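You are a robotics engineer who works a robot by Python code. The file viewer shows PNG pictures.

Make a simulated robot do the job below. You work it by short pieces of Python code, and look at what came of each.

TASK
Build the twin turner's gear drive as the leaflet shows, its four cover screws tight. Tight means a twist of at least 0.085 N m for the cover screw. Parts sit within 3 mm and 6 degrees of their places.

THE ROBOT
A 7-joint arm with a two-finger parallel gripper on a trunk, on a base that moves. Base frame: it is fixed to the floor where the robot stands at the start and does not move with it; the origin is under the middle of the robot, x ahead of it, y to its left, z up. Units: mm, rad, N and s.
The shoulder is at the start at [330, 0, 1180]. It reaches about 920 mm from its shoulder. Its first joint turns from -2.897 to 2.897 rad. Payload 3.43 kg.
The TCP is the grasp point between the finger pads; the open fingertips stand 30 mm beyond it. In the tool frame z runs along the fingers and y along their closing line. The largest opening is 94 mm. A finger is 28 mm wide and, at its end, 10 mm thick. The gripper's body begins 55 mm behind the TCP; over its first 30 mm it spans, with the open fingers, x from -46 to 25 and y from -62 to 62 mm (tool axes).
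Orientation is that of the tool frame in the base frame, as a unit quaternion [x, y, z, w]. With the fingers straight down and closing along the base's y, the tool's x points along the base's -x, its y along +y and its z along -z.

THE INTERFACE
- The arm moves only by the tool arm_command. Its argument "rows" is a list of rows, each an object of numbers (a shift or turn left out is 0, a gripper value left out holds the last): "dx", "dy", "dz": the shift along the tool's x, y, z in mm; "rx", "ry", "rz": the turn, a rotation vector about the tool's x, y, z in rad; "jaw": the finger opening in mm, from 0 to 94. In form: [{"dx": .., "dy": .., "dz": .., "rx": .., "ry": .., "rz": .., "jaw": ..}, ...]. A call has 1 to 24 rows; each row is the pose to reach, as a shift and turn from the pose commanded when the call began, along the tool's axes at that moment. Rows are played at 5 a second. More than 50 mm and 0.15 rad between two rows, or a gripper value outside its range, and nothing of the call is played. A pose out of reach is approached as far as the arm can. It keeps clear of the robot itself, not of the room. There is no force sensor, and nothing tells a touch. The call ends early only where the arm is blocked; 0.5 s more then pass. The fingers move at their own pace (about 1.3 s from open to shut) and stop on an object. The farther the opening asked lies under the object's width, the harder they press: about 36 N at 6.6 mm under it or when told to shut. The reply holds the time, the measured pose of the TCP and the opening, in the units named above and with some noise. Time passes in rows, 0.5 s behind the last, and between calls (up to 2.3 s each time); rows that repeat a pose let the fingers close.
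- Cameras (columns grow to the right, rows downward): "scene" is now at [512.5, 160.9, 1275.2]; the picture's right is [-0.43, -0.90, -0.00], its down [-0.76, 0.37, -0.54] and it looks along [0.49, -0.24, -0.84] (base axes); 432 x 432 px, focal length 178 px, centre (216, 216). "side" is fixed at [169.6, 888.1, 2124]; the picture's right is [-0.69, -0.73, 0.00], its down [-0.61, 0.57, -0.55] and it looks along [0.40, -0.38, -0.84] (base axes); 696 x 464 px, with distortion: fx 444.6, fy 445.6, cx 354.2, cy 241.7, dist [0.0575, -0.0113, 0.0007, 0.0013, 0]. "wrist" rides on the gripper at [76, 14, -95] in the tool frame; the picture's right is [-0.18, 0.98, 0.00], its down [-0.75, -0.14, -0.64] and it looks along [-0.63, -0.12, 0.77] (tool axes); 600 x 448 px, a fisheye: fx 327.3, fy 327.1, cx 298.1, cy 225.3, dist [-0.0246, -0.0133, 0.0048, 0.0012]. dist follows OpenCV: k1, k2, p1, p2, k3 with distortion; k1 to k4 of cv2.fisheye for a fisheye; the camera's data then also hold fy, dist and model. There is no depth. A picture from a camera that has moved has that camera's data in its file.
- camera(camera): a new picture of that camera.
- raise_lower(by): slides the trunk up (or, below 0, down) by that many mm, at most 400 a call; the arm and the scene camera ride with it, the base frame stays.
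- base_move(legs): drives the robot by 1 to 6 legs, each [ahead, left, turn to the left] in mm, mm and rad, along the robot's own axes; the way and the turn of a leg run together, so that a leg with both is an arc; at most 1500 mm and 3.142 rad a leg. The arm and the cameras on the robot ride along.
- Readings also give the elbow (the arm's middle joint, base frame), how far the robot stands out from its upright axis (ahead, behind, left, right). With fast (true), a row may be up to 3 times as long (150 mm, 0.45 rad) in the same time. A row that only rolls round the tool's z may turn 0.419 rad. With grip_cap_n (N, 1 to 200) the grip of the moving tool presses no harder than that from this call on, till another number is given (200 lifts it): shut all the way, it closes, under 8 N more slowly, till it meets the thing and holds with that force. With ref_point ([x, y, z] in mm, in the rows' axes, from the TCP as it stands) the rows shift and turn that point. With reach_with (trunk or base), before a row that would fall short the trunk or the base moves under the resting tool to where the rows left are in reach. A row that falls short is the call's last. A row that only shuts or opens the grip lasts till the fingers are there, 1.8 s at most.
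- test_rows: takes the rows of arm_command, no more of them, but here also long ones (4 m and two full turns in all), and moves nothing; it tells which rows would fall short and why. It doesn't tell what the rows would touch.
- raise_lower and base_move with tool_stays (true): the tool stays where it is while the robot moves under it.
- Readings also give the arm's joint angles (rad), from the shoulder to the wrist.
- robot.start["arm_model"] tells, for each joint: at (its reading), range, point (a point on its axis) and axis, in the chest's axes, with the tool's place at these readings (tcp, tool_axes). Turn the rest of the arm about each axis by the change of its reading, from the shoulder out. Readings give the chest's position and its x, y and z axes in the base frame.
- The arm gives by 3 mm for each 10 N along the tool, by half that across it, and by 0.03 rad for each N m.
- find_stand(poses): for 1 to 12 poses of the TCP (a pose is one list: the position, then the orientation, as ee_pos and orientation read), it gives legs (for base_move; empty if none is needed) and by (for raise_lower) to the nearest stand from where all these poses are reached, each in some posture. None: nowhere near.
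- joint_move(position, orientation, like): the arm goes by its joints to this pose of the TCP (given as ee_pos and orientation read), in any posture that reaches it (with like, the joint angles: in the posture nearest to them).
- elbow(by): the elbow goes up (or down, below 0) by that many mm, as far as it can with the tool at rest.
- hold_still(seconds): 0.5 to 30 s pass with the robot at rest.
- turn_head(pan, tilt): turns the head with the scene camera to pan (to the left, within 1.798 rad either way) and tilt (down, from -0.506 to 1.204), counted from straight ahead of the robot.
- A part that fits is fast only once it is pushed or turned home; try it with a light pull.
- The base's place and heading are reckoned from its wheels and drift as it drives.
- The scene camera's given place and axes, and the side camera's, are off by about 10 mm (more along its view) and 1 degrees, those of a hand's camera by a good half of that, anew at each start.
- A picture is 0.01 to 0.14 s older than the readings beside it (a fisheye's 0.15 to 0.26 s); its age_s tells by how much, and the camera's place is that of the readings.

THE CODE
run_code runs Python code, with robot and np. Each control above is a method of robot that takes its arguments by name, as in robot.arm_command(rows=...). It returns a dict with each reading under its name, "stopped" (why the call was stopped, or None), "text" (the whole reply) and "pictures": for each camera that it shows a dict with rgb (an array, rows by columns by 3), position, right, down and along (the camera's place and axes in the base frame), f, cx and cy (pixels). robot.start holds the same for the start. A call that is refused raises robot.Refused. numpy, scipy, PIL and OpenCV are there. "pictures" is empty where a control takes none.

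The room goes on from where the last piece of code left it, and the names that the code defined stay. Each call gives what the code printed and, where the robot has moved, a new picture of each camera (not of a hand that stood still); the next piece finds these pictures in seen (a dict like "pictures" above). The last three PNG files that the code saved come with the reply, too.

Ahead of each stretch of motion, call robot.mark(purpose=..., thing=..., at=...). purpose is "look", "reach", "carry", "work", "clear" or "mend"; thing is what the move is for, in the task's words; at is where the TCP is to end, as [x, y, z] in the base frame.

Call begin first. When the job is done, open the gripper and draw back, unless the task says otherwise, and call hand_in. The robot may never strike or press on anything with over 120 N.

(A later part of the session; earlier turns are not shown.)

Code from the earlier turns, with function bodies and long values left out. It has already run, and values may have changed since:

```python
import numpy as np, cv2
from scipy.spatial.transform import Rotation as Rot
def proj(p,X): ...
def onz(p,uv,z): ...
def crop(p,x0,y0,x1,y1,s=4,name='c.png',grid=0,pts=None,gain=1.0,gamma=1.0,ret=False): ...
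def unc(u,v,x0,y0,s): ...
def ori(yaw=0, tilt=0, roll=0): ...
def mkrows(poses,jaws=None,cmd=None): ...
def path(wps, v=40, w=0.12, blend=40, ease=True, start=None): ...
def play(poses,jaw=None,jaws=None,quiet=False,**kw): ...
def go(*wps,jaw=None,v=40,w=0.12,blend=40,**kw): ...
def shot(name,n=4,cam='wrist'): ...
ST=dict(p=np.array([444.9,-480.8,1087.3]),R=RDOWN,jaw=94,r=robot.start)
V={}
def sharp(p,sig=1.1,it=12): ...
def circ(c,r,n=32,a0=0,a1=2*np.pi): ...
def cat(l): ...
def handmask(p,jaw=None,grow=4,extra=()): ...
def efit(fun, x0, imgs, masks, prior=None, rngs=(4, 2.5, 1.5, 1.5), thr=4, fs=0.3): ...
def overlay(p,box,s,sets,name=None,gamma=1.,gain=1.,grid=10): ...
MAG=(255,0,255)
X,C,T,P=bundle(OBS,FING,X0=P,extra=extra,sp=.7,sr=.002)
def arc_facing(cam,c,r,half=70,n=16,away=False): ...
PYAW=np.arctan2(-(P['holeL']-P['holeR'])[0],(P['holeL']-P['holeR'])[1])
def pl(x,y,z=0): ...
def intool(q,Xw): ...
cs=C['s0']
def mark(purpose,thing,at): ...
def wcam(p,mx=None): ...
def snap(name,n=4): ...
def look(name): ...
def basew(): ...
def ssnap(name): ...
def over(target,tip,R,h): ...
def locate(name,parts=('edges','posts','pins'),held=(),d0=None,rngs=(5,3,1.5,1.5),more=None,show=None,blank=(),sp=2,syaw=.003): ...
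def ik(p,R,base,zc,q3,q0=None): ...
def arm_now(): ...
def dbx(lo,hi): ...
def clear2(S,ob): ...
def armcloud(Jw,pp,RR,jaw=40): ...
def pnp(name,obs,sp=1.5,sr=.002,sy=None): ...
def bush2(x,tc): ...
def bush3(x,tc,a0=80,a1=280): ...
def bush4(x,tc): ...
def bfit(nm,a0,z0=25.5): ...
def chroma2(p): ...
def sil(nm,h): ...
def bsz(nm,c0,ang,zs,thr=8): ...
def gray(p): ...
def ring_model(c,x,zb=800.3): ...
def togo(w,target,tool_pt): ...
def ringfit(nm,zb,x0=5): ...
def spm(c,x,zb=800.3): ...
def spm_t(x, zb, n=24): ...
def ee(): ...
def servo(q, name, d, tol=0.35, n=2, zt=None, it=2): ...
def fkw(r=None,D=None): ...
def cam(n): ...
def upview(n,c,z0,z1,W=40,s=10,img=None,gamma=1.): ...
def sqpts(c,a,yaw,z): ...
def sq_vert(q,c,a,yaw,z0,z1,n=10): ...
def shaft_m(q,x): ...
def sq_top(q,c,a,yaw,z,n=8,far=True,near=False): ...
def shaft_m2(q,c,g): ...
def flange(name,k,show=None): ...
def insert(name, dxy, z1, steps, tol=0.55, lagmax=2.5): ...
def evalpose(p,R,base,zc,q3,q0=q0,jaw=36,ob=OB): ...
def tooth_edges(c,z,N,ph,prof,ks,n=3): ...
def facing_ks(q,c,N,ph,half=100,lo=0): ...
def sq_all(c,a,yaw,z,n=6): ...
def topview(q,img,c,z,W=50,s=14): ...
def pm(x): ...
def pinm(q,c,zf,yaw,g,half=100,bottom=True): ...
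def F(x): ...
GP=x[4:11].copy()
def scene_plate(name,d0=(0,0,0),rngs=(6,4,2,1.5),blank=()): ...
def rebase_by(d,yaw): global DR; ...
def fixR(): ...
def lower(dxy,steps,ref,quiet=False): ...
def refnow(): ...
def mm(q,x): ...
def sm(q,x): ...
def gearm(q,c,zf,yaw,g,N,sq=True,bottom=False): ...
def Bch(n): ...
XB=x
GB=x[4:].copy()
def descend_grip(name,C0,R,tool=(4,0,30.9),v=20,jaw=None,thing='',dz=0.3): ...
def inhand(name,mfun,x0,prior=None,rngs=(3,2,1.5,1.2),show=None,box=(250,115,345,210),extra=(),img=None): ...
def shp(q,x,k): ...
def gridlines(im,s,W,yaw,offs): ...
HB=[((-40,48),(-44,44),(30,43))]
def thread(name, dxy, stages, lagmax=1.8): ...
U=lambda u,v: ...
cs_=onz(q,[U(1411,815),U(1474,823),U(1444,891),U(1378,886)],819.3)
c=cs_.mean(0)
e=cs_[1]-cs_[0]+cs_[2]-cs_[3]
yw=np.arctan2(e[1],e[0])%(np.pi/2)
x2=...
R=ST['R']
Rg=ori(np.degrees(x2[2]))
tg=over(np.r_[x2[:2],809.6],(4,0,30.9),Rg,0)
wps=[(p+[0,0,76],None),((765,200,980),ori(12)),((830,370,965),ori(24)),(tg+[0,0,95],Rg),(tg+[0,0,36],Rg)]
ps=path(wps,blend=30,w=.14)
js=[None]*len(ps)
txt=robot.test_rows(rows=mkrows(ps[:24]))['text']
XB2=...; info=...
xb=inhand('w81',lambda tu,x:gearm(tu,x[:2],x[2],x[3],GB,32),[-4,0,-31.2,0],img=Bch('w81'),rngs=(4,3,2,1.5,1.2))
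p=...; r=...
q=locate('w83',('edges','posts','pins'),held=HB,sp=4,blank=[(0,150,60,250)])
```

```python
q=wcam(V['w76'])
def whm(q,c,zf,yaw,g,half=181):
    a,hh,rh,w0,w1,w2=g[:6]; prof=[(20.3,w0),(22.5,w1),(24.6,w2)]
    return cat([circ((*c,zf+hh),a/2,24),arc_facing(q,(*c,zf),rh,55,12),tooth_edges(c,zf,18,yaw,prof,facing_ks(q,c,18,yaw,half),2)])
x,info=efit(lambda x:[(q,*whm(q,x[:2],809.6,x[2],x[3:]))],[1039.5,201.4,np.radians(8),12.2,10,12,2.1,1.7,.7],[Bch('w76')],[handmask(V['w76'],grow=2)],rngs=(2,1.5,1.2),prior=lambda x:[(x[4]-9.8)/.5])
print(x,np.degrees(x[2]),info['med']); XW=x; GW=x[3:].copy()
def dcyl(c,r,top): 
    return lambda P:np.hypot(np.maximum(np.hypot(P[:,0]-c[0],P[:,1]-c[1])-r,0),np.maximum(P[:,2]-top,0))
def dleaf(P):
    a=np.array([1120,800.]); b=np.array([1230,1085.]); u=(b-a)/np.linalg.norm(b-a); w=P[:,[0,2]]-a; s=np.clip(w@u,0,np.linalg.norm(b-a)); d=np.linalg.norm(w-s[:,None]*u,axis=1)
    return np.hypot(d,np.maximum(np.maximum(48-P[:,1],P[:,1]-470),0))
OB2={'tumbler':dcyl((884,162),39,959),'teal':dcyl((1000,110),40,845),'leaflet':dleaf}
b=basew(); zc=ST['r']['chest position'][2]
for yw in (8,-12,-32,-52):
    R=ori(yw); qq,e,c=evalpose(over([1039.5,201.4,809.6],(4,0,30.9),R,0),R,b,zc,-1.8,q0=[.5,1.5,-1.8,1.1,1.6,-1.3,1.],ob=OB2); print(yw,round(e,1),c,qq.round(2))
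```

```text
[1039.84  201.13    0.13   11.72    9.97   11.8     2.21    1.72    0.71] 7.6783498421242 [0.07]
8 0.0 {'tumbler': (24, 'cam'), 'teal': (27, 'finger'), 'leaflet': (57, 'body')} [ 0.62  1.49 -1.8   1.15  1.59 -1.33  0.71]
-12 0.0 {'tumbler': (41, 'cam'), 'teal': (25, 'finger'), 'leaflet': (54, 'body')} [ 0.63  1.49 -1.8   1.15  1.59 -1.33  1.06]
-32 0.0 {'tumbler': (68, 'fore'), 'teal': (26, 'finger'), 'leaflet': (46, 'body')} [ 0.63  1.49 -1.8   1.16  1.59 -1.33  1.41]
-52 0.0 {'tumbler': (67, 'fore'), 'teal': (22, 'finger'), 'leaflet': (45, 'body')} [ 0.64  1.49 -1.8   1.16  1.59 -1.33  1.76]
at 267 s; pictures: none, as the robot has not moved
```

```python
p=ST['p'].copy(); R=ST['R']
mark('clear','blue gear',p+[0,0,70])
play([(p+[0,0,3.5],R),(p+[0,0,6],R)],jaw=35,quiet=True); print(ST['r']['grip_width'])
Rg=ori(np.degrees(XW[2])-40); WC=np.r_[XW[:2],809.6]; tg=over(WC,(4,0,30.9),Rg,0); mark('reach','white gear',tg)
wps=[(p+[0,0,70],None),((800,135,1022),ori(-8)),((985,192,1022),ori(-27)),(tg+[2,0,120],Rg),(tg+[2,0,34],Rg)]
ps=path(wps,blend=35,w=.14)
cl=[]
for pp_,RR_ in ps:
    qq,e,c=evalpose(pp_,RR_,b,zc,-1.8,q0=[.8,1.6,-1.8,1.6,1.6,-1.3,1.3],ob=OB2); cl.append(c['tumbler'])
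print(cl)
if min(c[0] for c in cl)>22:
    r=play(ps)
    q=look('w84'); print(fkw(),q['tp'])
    x,info=efit(lambda x:[(q,*whm(q,x[:2],x[2],x[3],GW))],[*XW[:2],809.6,XW[2]],[Bch('w84')],[handmask(V['w84'],grow=2)],rngs=(4,3,2,1.5,1.2)); print(x,np.degrees(x[3]),info['med'],intool(q,x[:3])); XW1=x
    overlay(sharp(V['w84']),(230,65,370,205),8,[(proj(q,whm(q,x[:2],x[2],x[3],GW)[0]),MAG)],'a.png')
```

```text
34.5
[(61, 'body'), (80, 'finger'), (55, 'finger'), (34, 'finger'), (32, 'finger'), (32, 'finger'), (32, 'finger'), (33, 'finger'), (48, 'finger'), (72, 'finger'), (86, 'body'), (76, 'body'), (75, 'body'), (74, 'cam'), (74, 'cam')]
 t 271.9 ee [1040.93  199.43  878.8 ] ee-cmd [-4.3   0.44  4.3 ] rot [0.001, -0.004, -0.002] jaw 34.5 q [0.65, 1.58, -1.82, 1.22, 1.66, -1.34, 1.44] 
 t 272.4 ee [1041.24  199.82  878.8 ] ee-cmd [-3.98  0.83  4.3 ] rot [0.001, -0.004, -0.002] jaw 34.5 q [0.65, 1.58, -1.82, 1.21, 1.66, -1.34, 1.44] 
[1042.13  197.63  878.47] [1042.34  199.82  879.05]
[1041.01  201.84  809.56    0.13] 7.636940713078227 [0.11] [ 2.59  0.81 69.48]
at 272 s; pictures: scene, wrist, side, a.png
```

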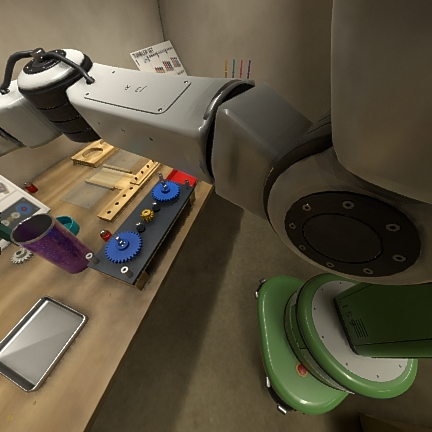

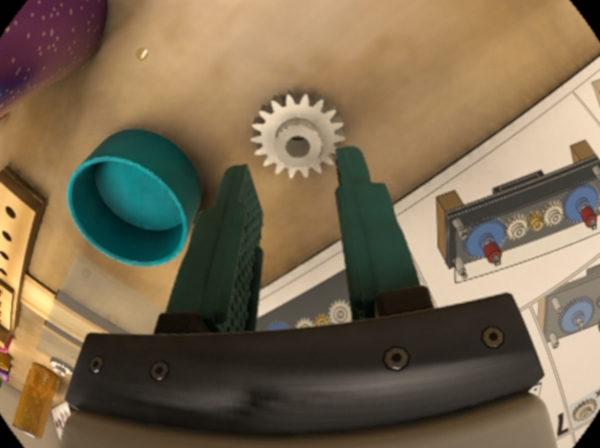

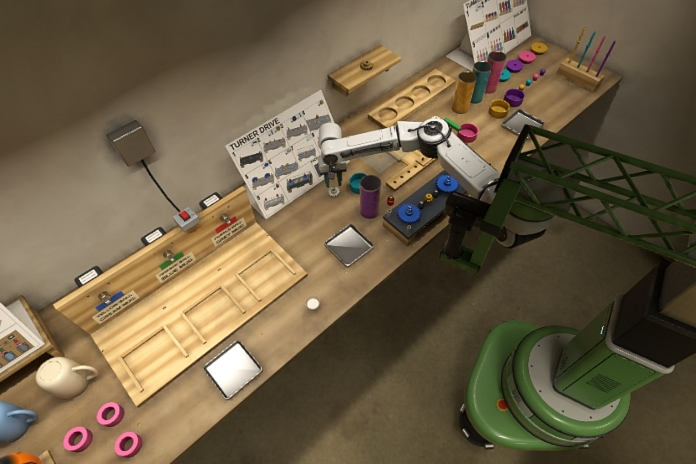

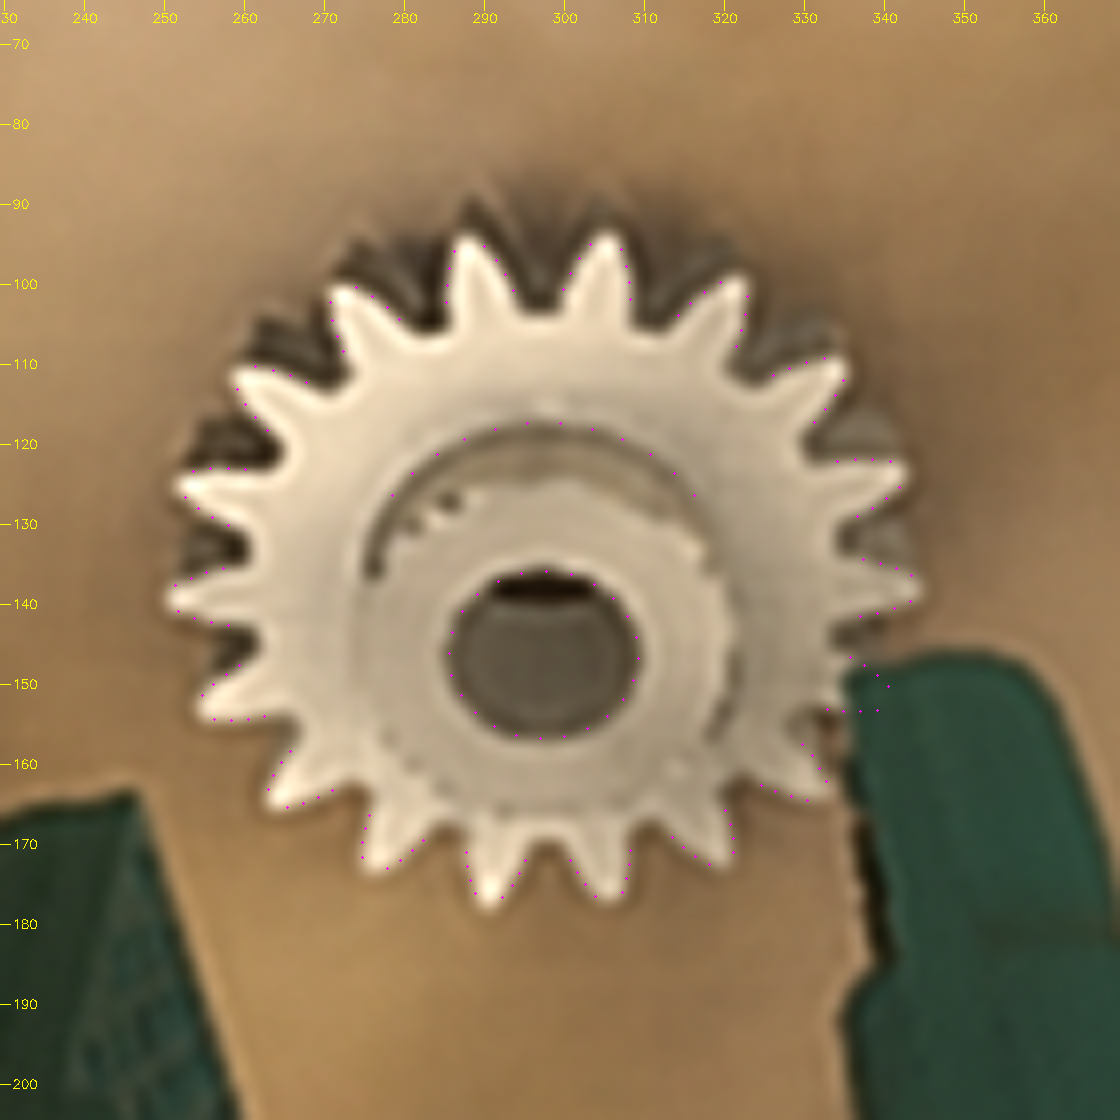

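```python
r=descend_grip('w84',XW1[:3],ori(np.degrees(XW1[3])-40),thing='white gear')
snap('w85')
xw=inhand('w85',lambda tu,x:whm(tu,x[:2],x[2],x[3],GW),[-4,0,-31.2,0],img=Bch('w85'),rngs=(4,3,2,1.5,1.2),show='b.png',box=(225,100,365,230))
if 21.5<r['grip_width']<24 and abs(xw[2]+31.5)<1.5:
    GT=(-xw[0],xw[1],-xw[2]+10); Rm=ori(np.degrees(PYAW-xw[3])); t=over(pl(.2,37.5,30),GT,Rm,6)+[2,0,-2]; p=ST['p'].copy()
    mark('carry','white gear',over(pl(0,37.5,10),GT,Rm,0))
    wps=[(p+[0,0,95],None),((975,130,1025),ori(-24)),((815,62,1015),ori(-7)),(t+[0,0,45],Rm),(t,Rm)]
    ps=path(wps,blend=35,w=.14); cl=[]
    for pp_,RR_ in ps:
        o=ik(pp_,RR_,b,zc,-1.8,[.8,1.6,-1.8,1.6,1.6,-1.3,1.3]); S=armcloud(*o[2:],24); S['gear']=pp_+circ((0,0,-41),29)[0]; cl.append(clear2(S,OB2)['tumbler'])
    print(cl)
    if min(c[0] for c in cl)>22:
        r=play(ps)
        look('w86'); HW=[((-22,30),(-26,26),(20,43))]
        q=locate('w86',('edges','posts','pin-1'),held=HW,sp=4,show='a.png')
        print('pin top in tool',intool(q,pl(0.2,37.5,30)),np.degrees(Rot.from_matrix(q['tR']@Rm.as_matrix().T).as_rotvec()),fkw()-q['tp'])
```

```text
left [ 0.96 -2.12 -1.23]
 t 274.6 ee [1045.16  197.94  840.8 ] ee-cmd [-2.92  0.87  3.31] rot [0.001, -0.004, -0.001] jaw 22.7 q [0.62, 1.51, -1.84, 1.15, 1.62, -1.3, 1.41] 
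left [-1.19 -0.14 -0.66]
w85 in hand: tool xyz [ 5.47 -0.13 31.83] yaw 0.08 [] [109] [0.22] sd [0.13 0.04 0.24 0.  ]
[(75, 'cam'), (78, 'body'), (78, 'body'), (73, 'gear'), (52, 'gear'), (36, 'gear'), (26, 'gear'), (21, 'gear'), (20, 'gear'), (30, 'gear'), (55, 'gear'), (81, 'gear'), (99, 'body'), (85, 'body'), (79, 'body'), (79, 'body')]
at 275 s; pictures: scene, wrist, side, b.png
```

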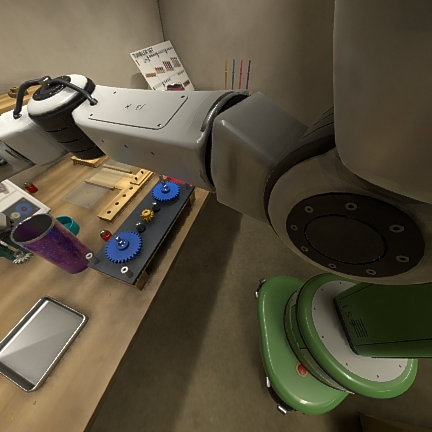

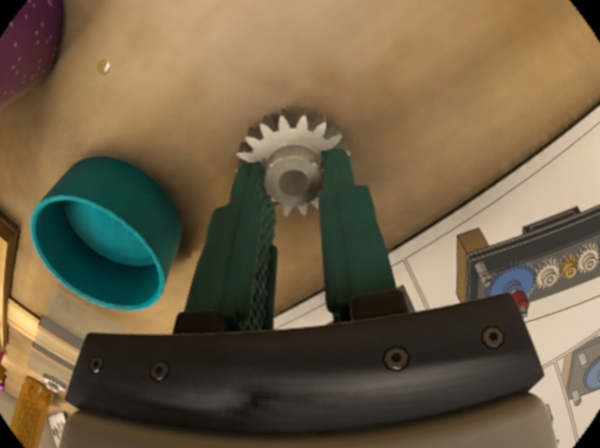

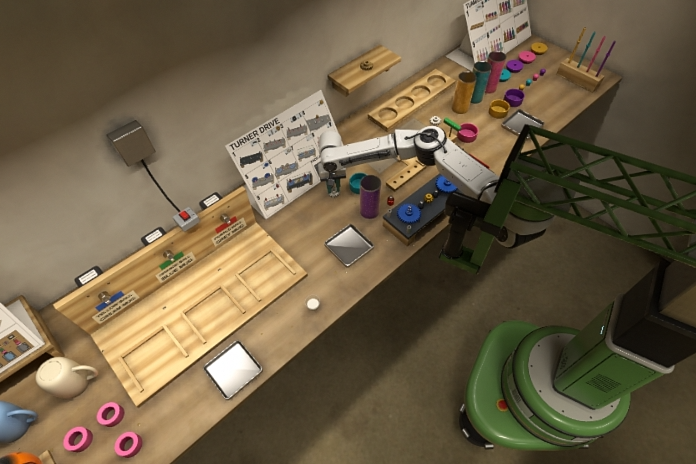

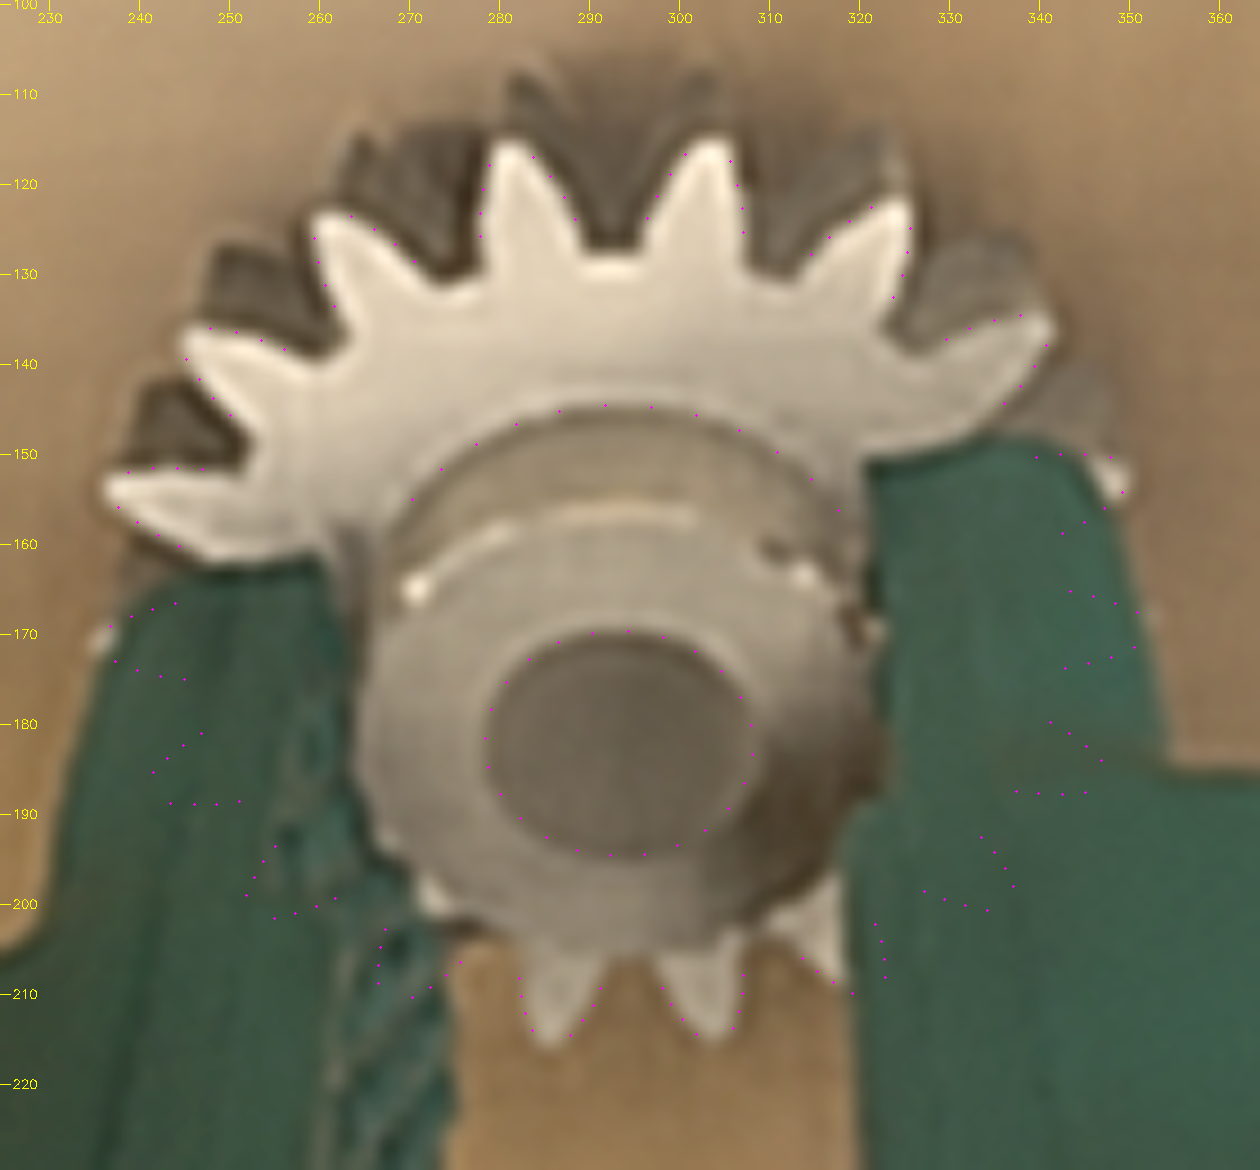

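```python
wps=[(p+[0,0,85],None),((985,70,975),ori(-22)),((850,42,978),ori(-9)),(t+[0,0,36],Rm),(t,Rm)]
ps=path(wps,blend=35,w=.14); cl=[]
for pp_,RR_ in ps:
    o=ik(pp_,RR_,b,zc,-1.8,[.8,1.6,-1.8,1.6,1.6,-1.3,1.3]); S=armcloud(*o[2:],24); S['gear']=pp_+circ((0,0,-41),29)[0]; c=clear2(S,OB2); cl.append((c['tumbler'][0],c['teal'][0]))
print(cl)
if np.min(cl)>22:
    r=play(ps)
    look('w86'); HW=[((-22,30),(-26,26),(20,43))]
    q=locate('w86',('edges','posts','pin-1'),held=HW,sp=4,show='a.png')
    print('pin top in tool',intool(q,pl(0.2,37.5,30)),np.degrees(Rot.from_matrix(q['tR']@Rm.as_matrix().T).as_rotvec()),fkw()-q['tp'])
```

```text
[(75, 31), (77, 33), (73, 45), (69, 59), (64, 72), (63, 85), (52, 90), (43, 97), (47, 116), (60, 141), (77, 170), (94, 201), (85, 201), (79, 198), (79, 198)]
 t 277.8 ee [744.69  47.59 939.2 ] ee-cmd [-2.49 -2.18  1.67] rot [-0.004, -0.002, -0.001] jaw 22.7 q [1.54, 1.79, -1.75, 2.51, 1.56, -1.3, 1.29] 
 t 278.3 ee [744.79  47.59 939.6 ] ee-cmd [-2.39 -2.19  2.07] rot [-0.004, -0.004, -0.001] jaw 22.7 q [1.54, 1.79, -1.75, 2.51, 1.56, -1.3, 1.29] 
w86 located: shift [1.1  0.58 0.73] [-0.0028, -0.0012, -0.0033] n [237] med [0.21] sd [0.13 0.16 0.1 ] tool-cmd [-1.3  -1.74  1.98]
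pin top in tool [ 6.4   1.85 47.77] [-0.35 -0.23 -0.22] [-1.3   0.18 -0.3 ]
at 278 s; pictures: scene, wrist, side, a.png
```

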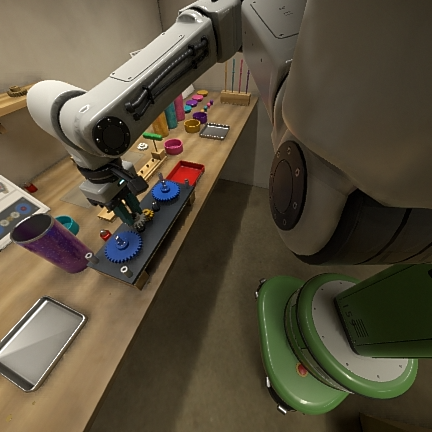

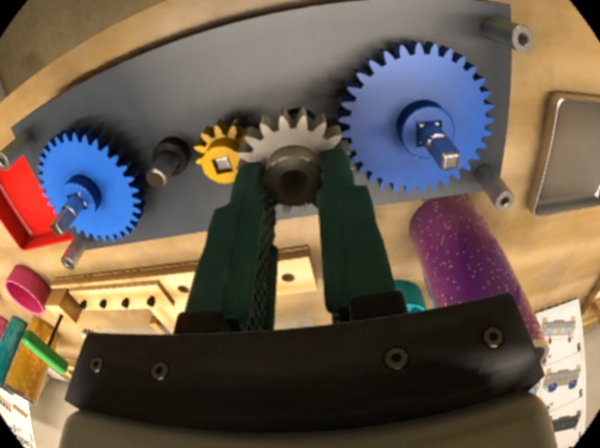

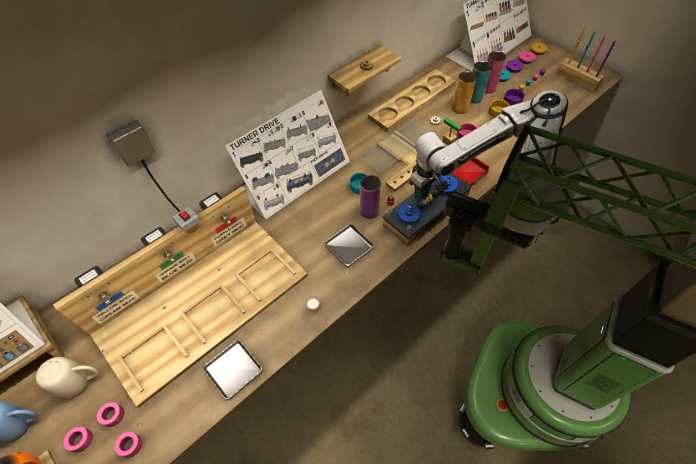

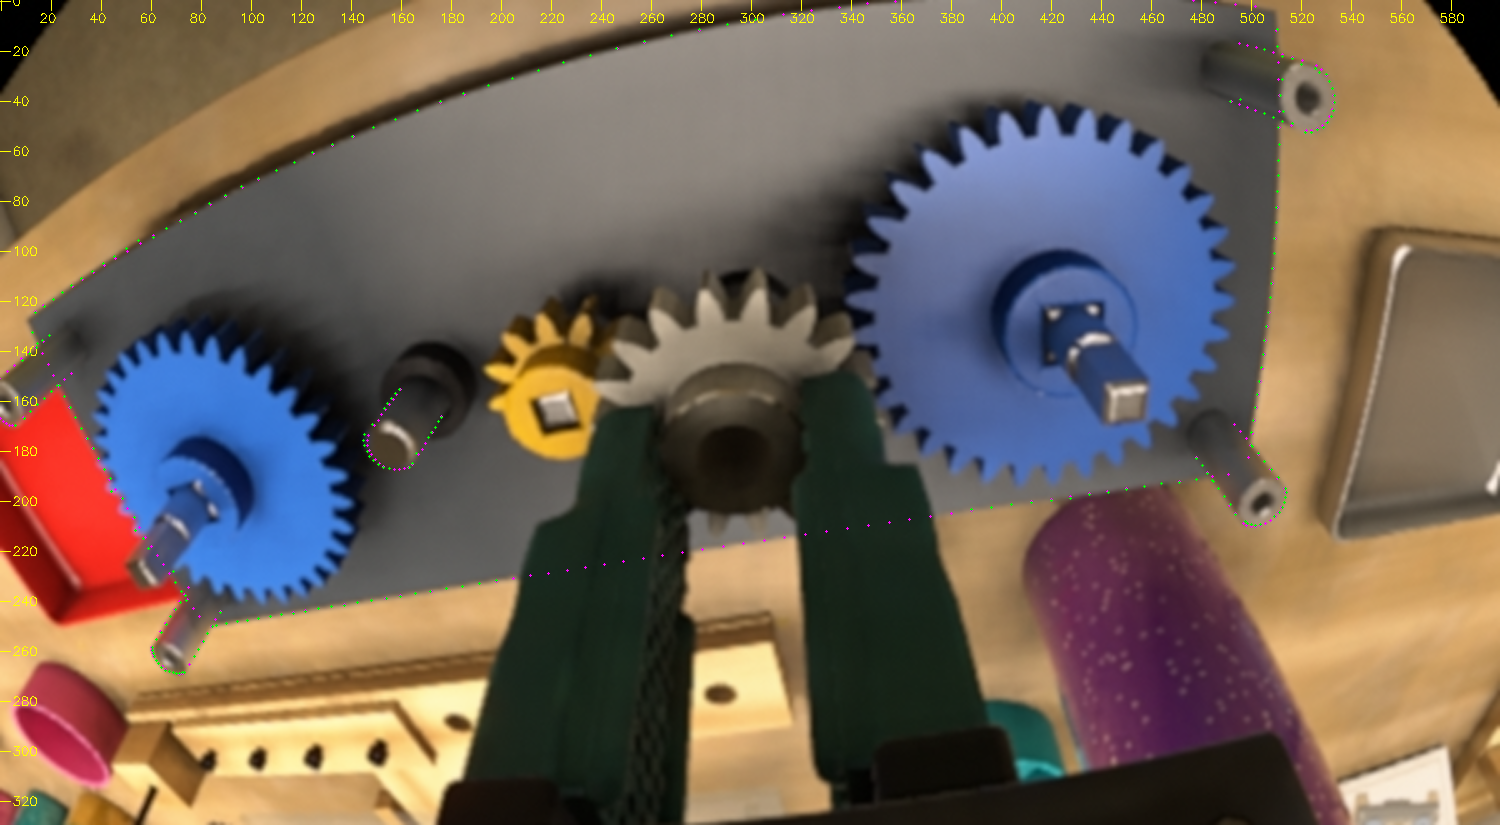

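```python
def phases(name,held,parts=(1,-1,0)):
    q=C[name]; mk=handmask(V[name],extra=held,grow=2); out={}
    for k in parts:
        c=pl(.2,100*k,20)
        if k: f=lambda x:[(q,*tooth_edges(x[:2],x[2],32,x[3],[(37.6,GB[3]),(40,GB[4]),(42.2,GB[5])],range(32),2))]; im=Bch(name)-V[name]['f32'][...,0:1]*.5
        else: f=lambda x:[(q,*pinm(q,x[:2],x[2],x[3],GP,bottom=False))]; im=V[name]['f32']
        x,info=efit(f,[*c,PYAW],[im],[mk],rngs=(2.5,2,1.5,1.2),prior=lambda x:(x[:3]-c)/[.7,.7,.7])
        print(k,'offset',x[:3]-pl(0,100*k,20),'phase',np.degrees(x[3]-PYAW).round(2),info['n'],info['med']); out[k]=x
    return out
ph=phases('w86',HW)
xw2=inhand('w86',lambda tu,x:whm(tu,x[:2],x[2],x[3],GW),xw,prior=lambda x:[(x[2]-xw[2])/.1])
```

```text
1 offset [ 0.71 -0.43 -0.07] phase -0.26 [207] [0.09]
-1 offset [-0.37  1.53  2.13] phase -0.11 [245] [0.11]
0 offset [0.34 0.38 0.49] phase 0.32 [45] [0.12]
w86 in hand: tool xyz [ 5.44 -0.08 31.83] yaw 0.18 [] [92] [0.17] sd [0.05 0.04 0.09 0.  ]
at 278 s; pictures: none, as the robot has not moved
```

```python
ok=thread('w86',[-.9,1.9],[(1.5,3.5),(5,6.5,8,10.5),(13,15.5,17.5,20),(24,27.5,30,31.5)])
snap('w87'); q=locate('w87',('edges','posts','pin-1'),held=HW,sp=4); print('seat in tool',intool(q,pl(0.2,37.5,10)))
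crop(sharp(V['w87']),160,60,460,250,5,'a.png',gamma=.8)
```

```text
stage 0 down 4.0 side err [ 0.05 -1.  ] lag -0.52 jaw 22.7
stage 1 down 7.8 side err [-0.44 -0.97] lag 2.73 jaw 22.7
w87 located: shift [1.09 0.2  1.56] [-0.0008, -0.0024, -0.0014] n [232] med [0.2] sd [0.12 0.15 0.1 ] tool-cmd [-0.65 -0.19  5.3 ]
seat in tool [ 6.2 -0.9 60.6]
at 280 s; pictures: scene, wrist, side, a.png
```

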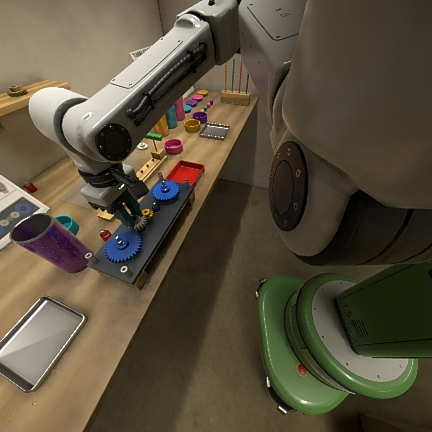

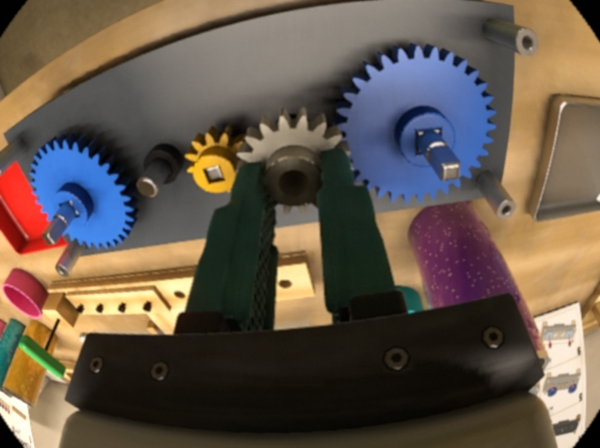

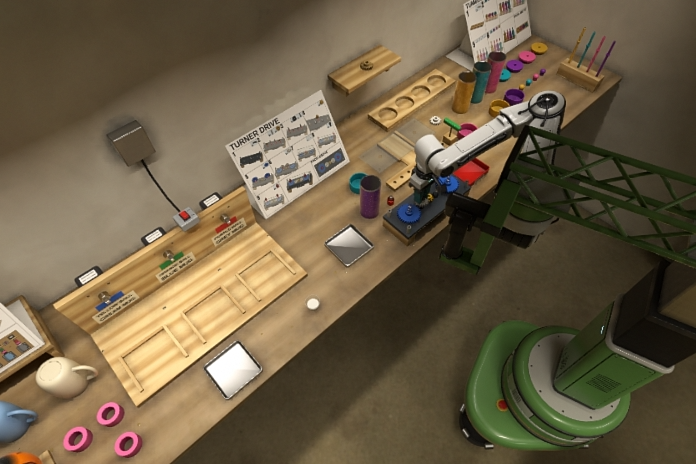

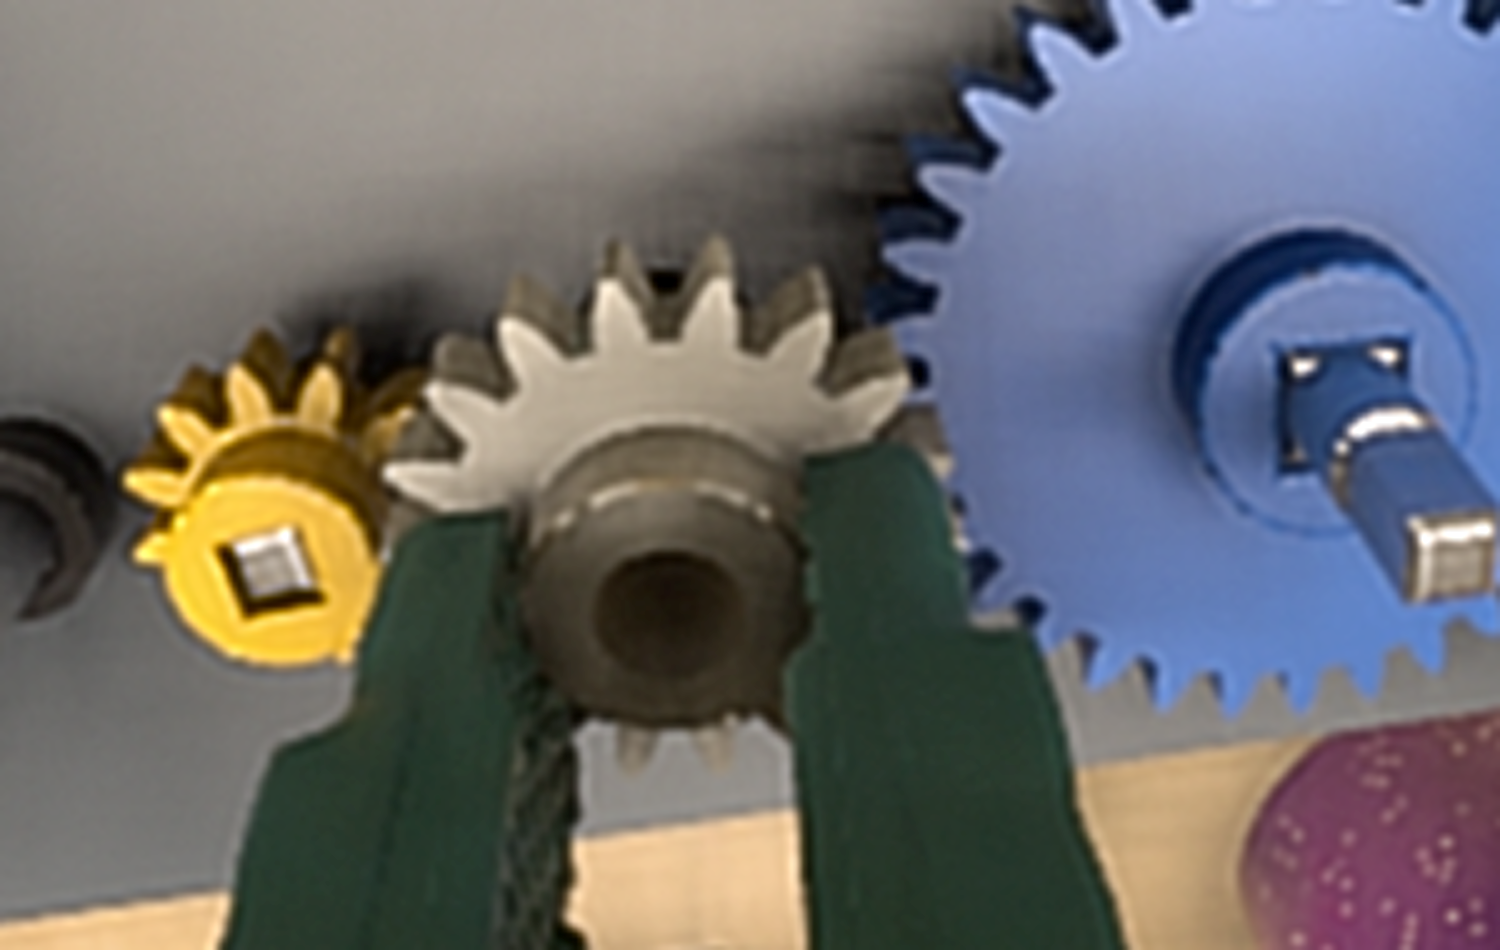

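```python
xw2=inhand('w87',lambda tu,x:whm(tu,x[:2],x[2],x[3],GW),xw,prior=lambda x:[(x[0]-xw[0])/.1])
ref=(fkw(V['w86']['r']),fkw(V['w86']['r'])[2]-V['w86']['cp'][2])
p=ST['p'].copy(); R=ST['R']
play([(p+[-.3,-.4,1.2],R),(p+[-.8,-1.0,1.0],R),(p+[-.8,-1.0,0],R),(p+[-.8,-1.0,-1],R)],quiet=True)
f=fkw(); lag=(f-ST['p'])[2]-ref[1]; print(f-ref[0],lag)
if lag<1.5:
    lag=lower([0,0],(2,4.5,6.5,9),ref)
    if lag<1.8: lag=lower([0,0],(4,7.5,10,11.5),ref)
snap('w88'); q=locate('w88',('edges','posts','pin-1'),held=HW,sp=4); print('seat in tool',intool(q,pl(0.2,37.5,10)))
crop(sharp(V['w88']),160,60,460,250,5,'a.png',gamma=.8)
```

```text
w87 in hand: tool xyz [ 5.49 -0.1  31.72] yaw 0.13 [] [98] [0.16] sd [0.08 0.04 0.16 0.  ]
[ -2.08   2.4  -10.16] 1.3361924648141894
moved [ -2.12   2.95 -19.41] lag 1.09 jaw 22.7
moved [ -1.98   3.14 -26.57] lag 5.43 jaw 22.7
w88 located: shift [1.38 0.52 0.76] [-0.0045, -0.0039, -0.0033] n [223] med [0.21] sd [0.1  0.14 0.09] tool-cmd [-1.47  0.05  7.65]
seat in tool [ 4.77 -0.21 41.43]
at 283 s; pictures: scene, wrist, side, a.png
```

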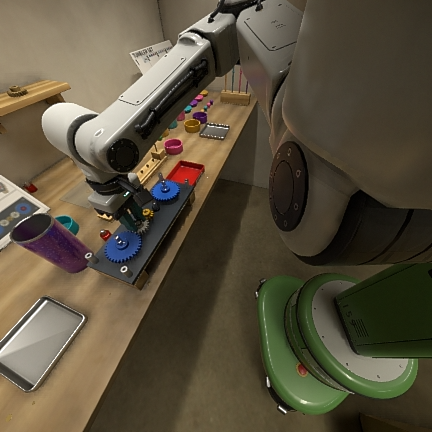

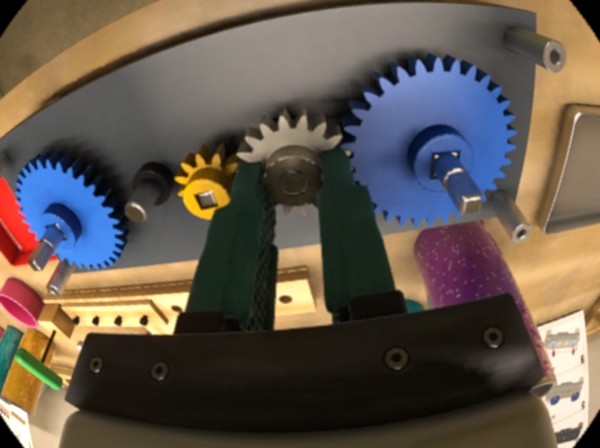

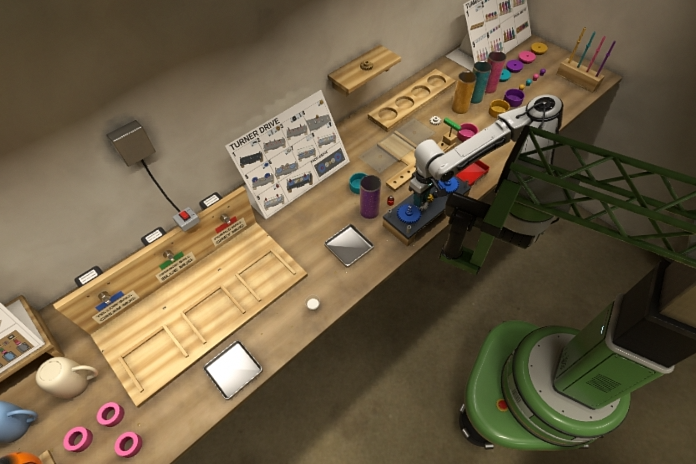

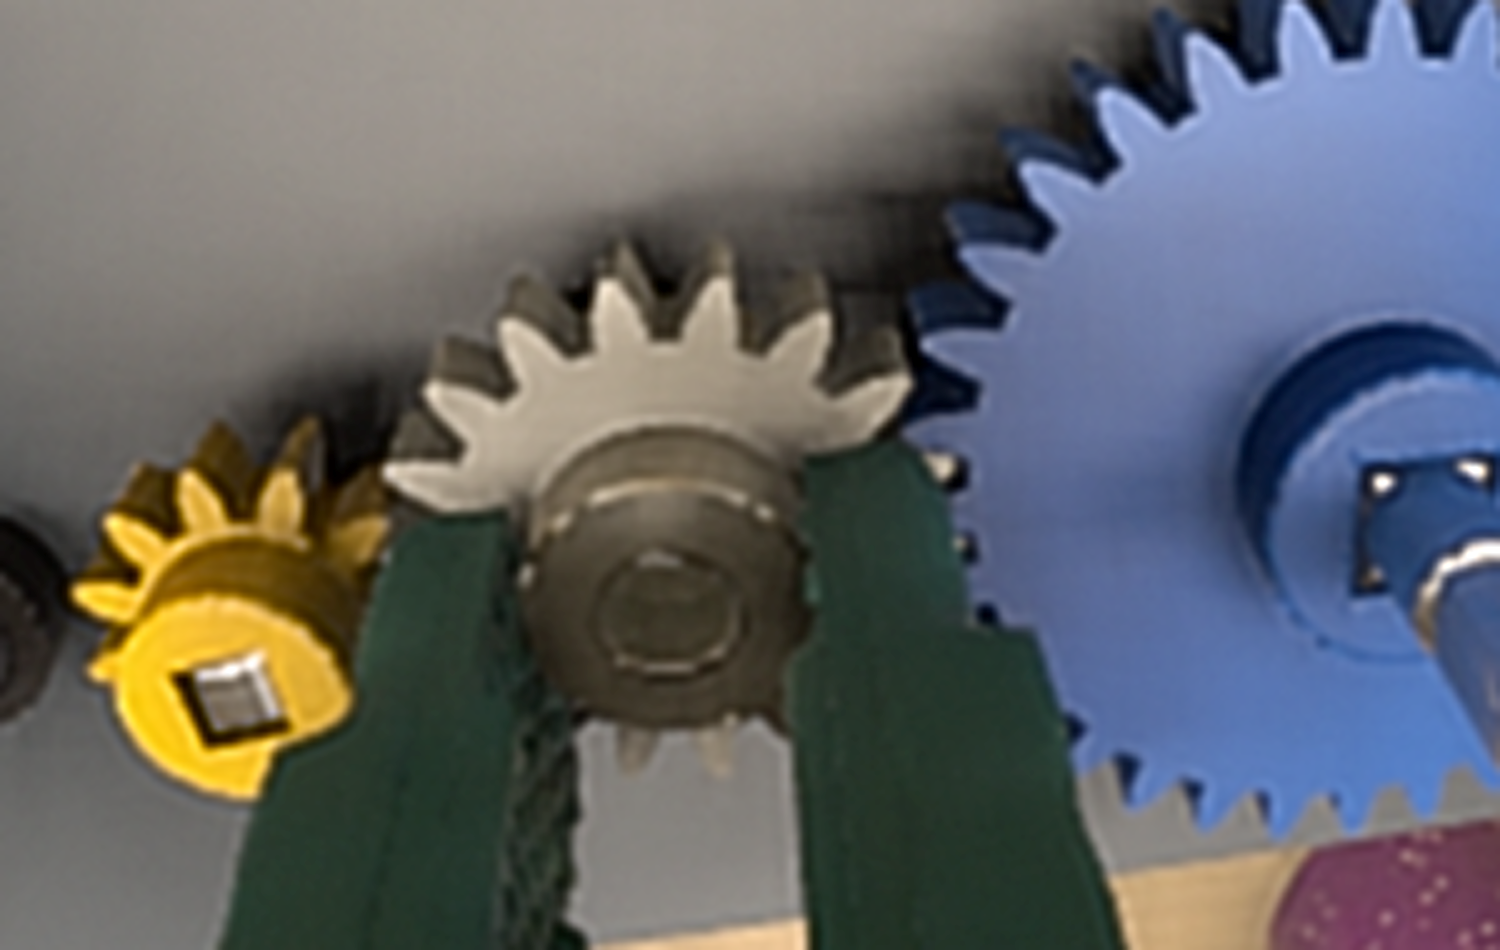

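```python
s=shot('s5',6,'side'); crop(s,400,130,696,464,4,'a.png',grid=20,gamma=.7)
for z in (0,400,750): print(z,onz(cs,[(667,277),(695,258),(695,292)],z).round(0).tolist())
c6=ssnap('c6'); crop(V['c6'],200,150,432,432,4,'b.png',grid=20,gamma=.6)
TG={'w2':((1043,-379,841),0),'pinR':(pl(4,-37.5,50),0),'cov':((1046,-153,845),0),'covH':(pl(0,0,120),0),'NR':(pl(-47,-150,70),0),'NRk':(pl(-47,-150,160),0),'NL':(pl(-47,150,70),0),'FLk':(pl(47,150,160),0),'key':((910,-310,945),0),'c1':((862,78,845),0)}
for sx,sy in [(355,-255),(360,-290),(350,-230),(370,-320)]:
  for zc in (1150,1190,1230):
    out={}
    for k,(p,yw) in TG.items():
        o=ik(np.array(p,float),ori(yw),(sx-330.3*np.cos(.2),sy-330.3*np.sin(.2),.2),zc,-1.8,[.7,1.6,-1.8,1.6,1.5,-1.3,1.]); out[k]=(round(float(o[0][0]),1),round(float(o[0][3]),2)) if o[1]<.1 else 'X'
    print(sx,sy,zc,out)
```

```text
0 [[-78.0, -1105.0, 0.0], [-120.0, -1322.0, 0.0], [-212.0, -1121.0, 0.0]]
400 [[-32.0, -730.0, 400.0], [-66.0, -906.0, 400.0], [-141.0, -743.0, 400.0]]
750 [[9.0, -402.0, 750.0], [-19.0, -543.0, 750.0], [-78.0, -413.0, 750.0]]
355 -255 1150 {'w2': (0.6, 0.74), 'pinR': (0.6, 2.18), 'cov': (0.3, 0.76), 'covH': (0.5, 2.11), 'NR': (0.9, 2.51), 'NRk': (0.9, 2.45), 'NL': (0.1, 1.84), 'FLk': (0.0, 1.52), 'key': (1.0, 1.76), 'c1': (0.2, 1.48)}
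355 -255 1190 {'w2': (0.6, 0.59), 'pinR': (0.6, 2.16), 'cov': (0.3, 0.63), 'covH': (0.5, 2.12), 'NR': (0.9, 2.5), 'NRk': (0.9, 2.5), 'NL': (0.1, 1.84), 'FLk': (0.1, 1.54), 'key': (1.0, 1.76), 'c1': (0.2, 1.44)}
355 -255 1230 {'w2': 'X', 'pinR': (0.6, 2.13), 'cov': 'X', 'covH': (0.5, 2.12), 'NR': (1.0, 2.46), 'NRk': (0.9, 2.51), 'NL': (0.1, 1.81), 'FLk': (0.1, 1.55), 'key': (1.0, 1.74), 'c1': (0.2, 1.38)}
360 -290 1150 {'w2': (0.7, 0.88), 'pinR': (0.5, 2.13), 'cov': (0.3, 0.74), 'covH': (0.4, 2.05), 'NR': (0.8, 2.48), 'NRk': (0.8, 2.43), 'NL': (-0.0, 1.74), 'FLk': (-0.1, 1.4), 'key': (1.0, 1.79), 'c1': (0.1, 1.4)}
360 -290 1190 {'w2': (0.6, 0.79), 'pinR': (0.5, 2.11), 'cov': (0.2, 0.6), 'covH': (0.4, 2.06), 'NR': (0.8, 2.47), 'NRk': (0.8, 2.47), 'NL': (-0.0, 1.73), 'FLk': (-0.0, 1.43), 'key': (1.0, 1.79), 'c1': (0.1, 1.35)}
360 -290 1230 {'w2': (0.5, 0.62), 'pinR': (0.5, 2.08), 'cov': 'X', 'covH': (0.4, 2.05), 'NR': (0.9, 2.44), 'NRk': (0.8, 2.48), 'NL': (-0.0, 1.7), 'FLk': (-0.0, 1.44), 'key': (1.0, 1.77), 'c1': (0.1, 1.29)}
350 -230 1150 {'w2': (0.5, 0.48), 'pinR': (0.6, 2.21), 'cov': (0.3, 0.73), 'covH': (0.5, 2.14), 'NR': (1.0, 2.52), 'NRk': (0.9, 2.46), 'NL': (0.1, 1.91), 'FLk': (0.1, 1.58), 'key': (1.0, 1.72), 'c1': (0.3, 1.53)}
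350 -230 1190 {'w2': 'X', 'pinR': (0.7, 2.19), 'cov': (0.3, 0.58), 'covH': (0.5, 2.16), 'NR': (1.0, 2.5), 'NRk': (1.0, 2.51), 'NL': (0.1, 1.9), 'FLk': (0.1, 1.61), 'key': (1.0, 1.72), 'c1': (0.3, 1.49)}
350 -230 1230 {'w2': 'X', 'pinR': (0.7, 2.16), 'cov': 'X', 'covH': (0.5, 2.15), 'NR': (1.0, 2.47), 'NRk': (1.0, 2.52), 'NL': (0.1, 1.88), 'FLk': (0.1, 1.62), 'key': (1.0, 1.7), 'c1': (0.3, 1.43)}
370 -320 1150 {'w2': (0.7, 1.02), 'pinR': (0.4, 2.09), 'cov': (0.2, 0.79), 'covH': (0.3, 2.0), 'NR': (0.7, 2.47), 'NRk': (0.7, 2.41), 'NL': (-0.1, 1.65), 'FLk': (-0.1, 1.31), 'key': (0.9, 1.84), 'c1': (0.1, 1.33)}
370 -320 1190 {'w2': (0.6, 0.95), 'pinR': (0.4, 2.08), 'cov': (0.2, 0.68), 'covH': (0.3, 2.01), 'NR': (0.7, 2.45), 'NRk': (0.7, 2.45), 'NL': (-0.1, 1.64), 'FLk': (-0.1, 1.34), 'key': (0.9, 1.83), 'c1': (0.0, 1.29)}
370 -320 1230 {'w2': (0.6, 0.84), 'pinR': (0.4, 2.04), 'cov': 'X', 'covH': (0.3, 2.01), 'NR': (0.8, 2.42), 'NRk': (0.7, 2.47), 'NL': (-0.1, 1.62), 'FLk': (-0.1, 1.35), 'key': (0.9, 1.81), 'c1': (0.0, 1.22)}
at 283 s; pictures: a.png, b.png
```

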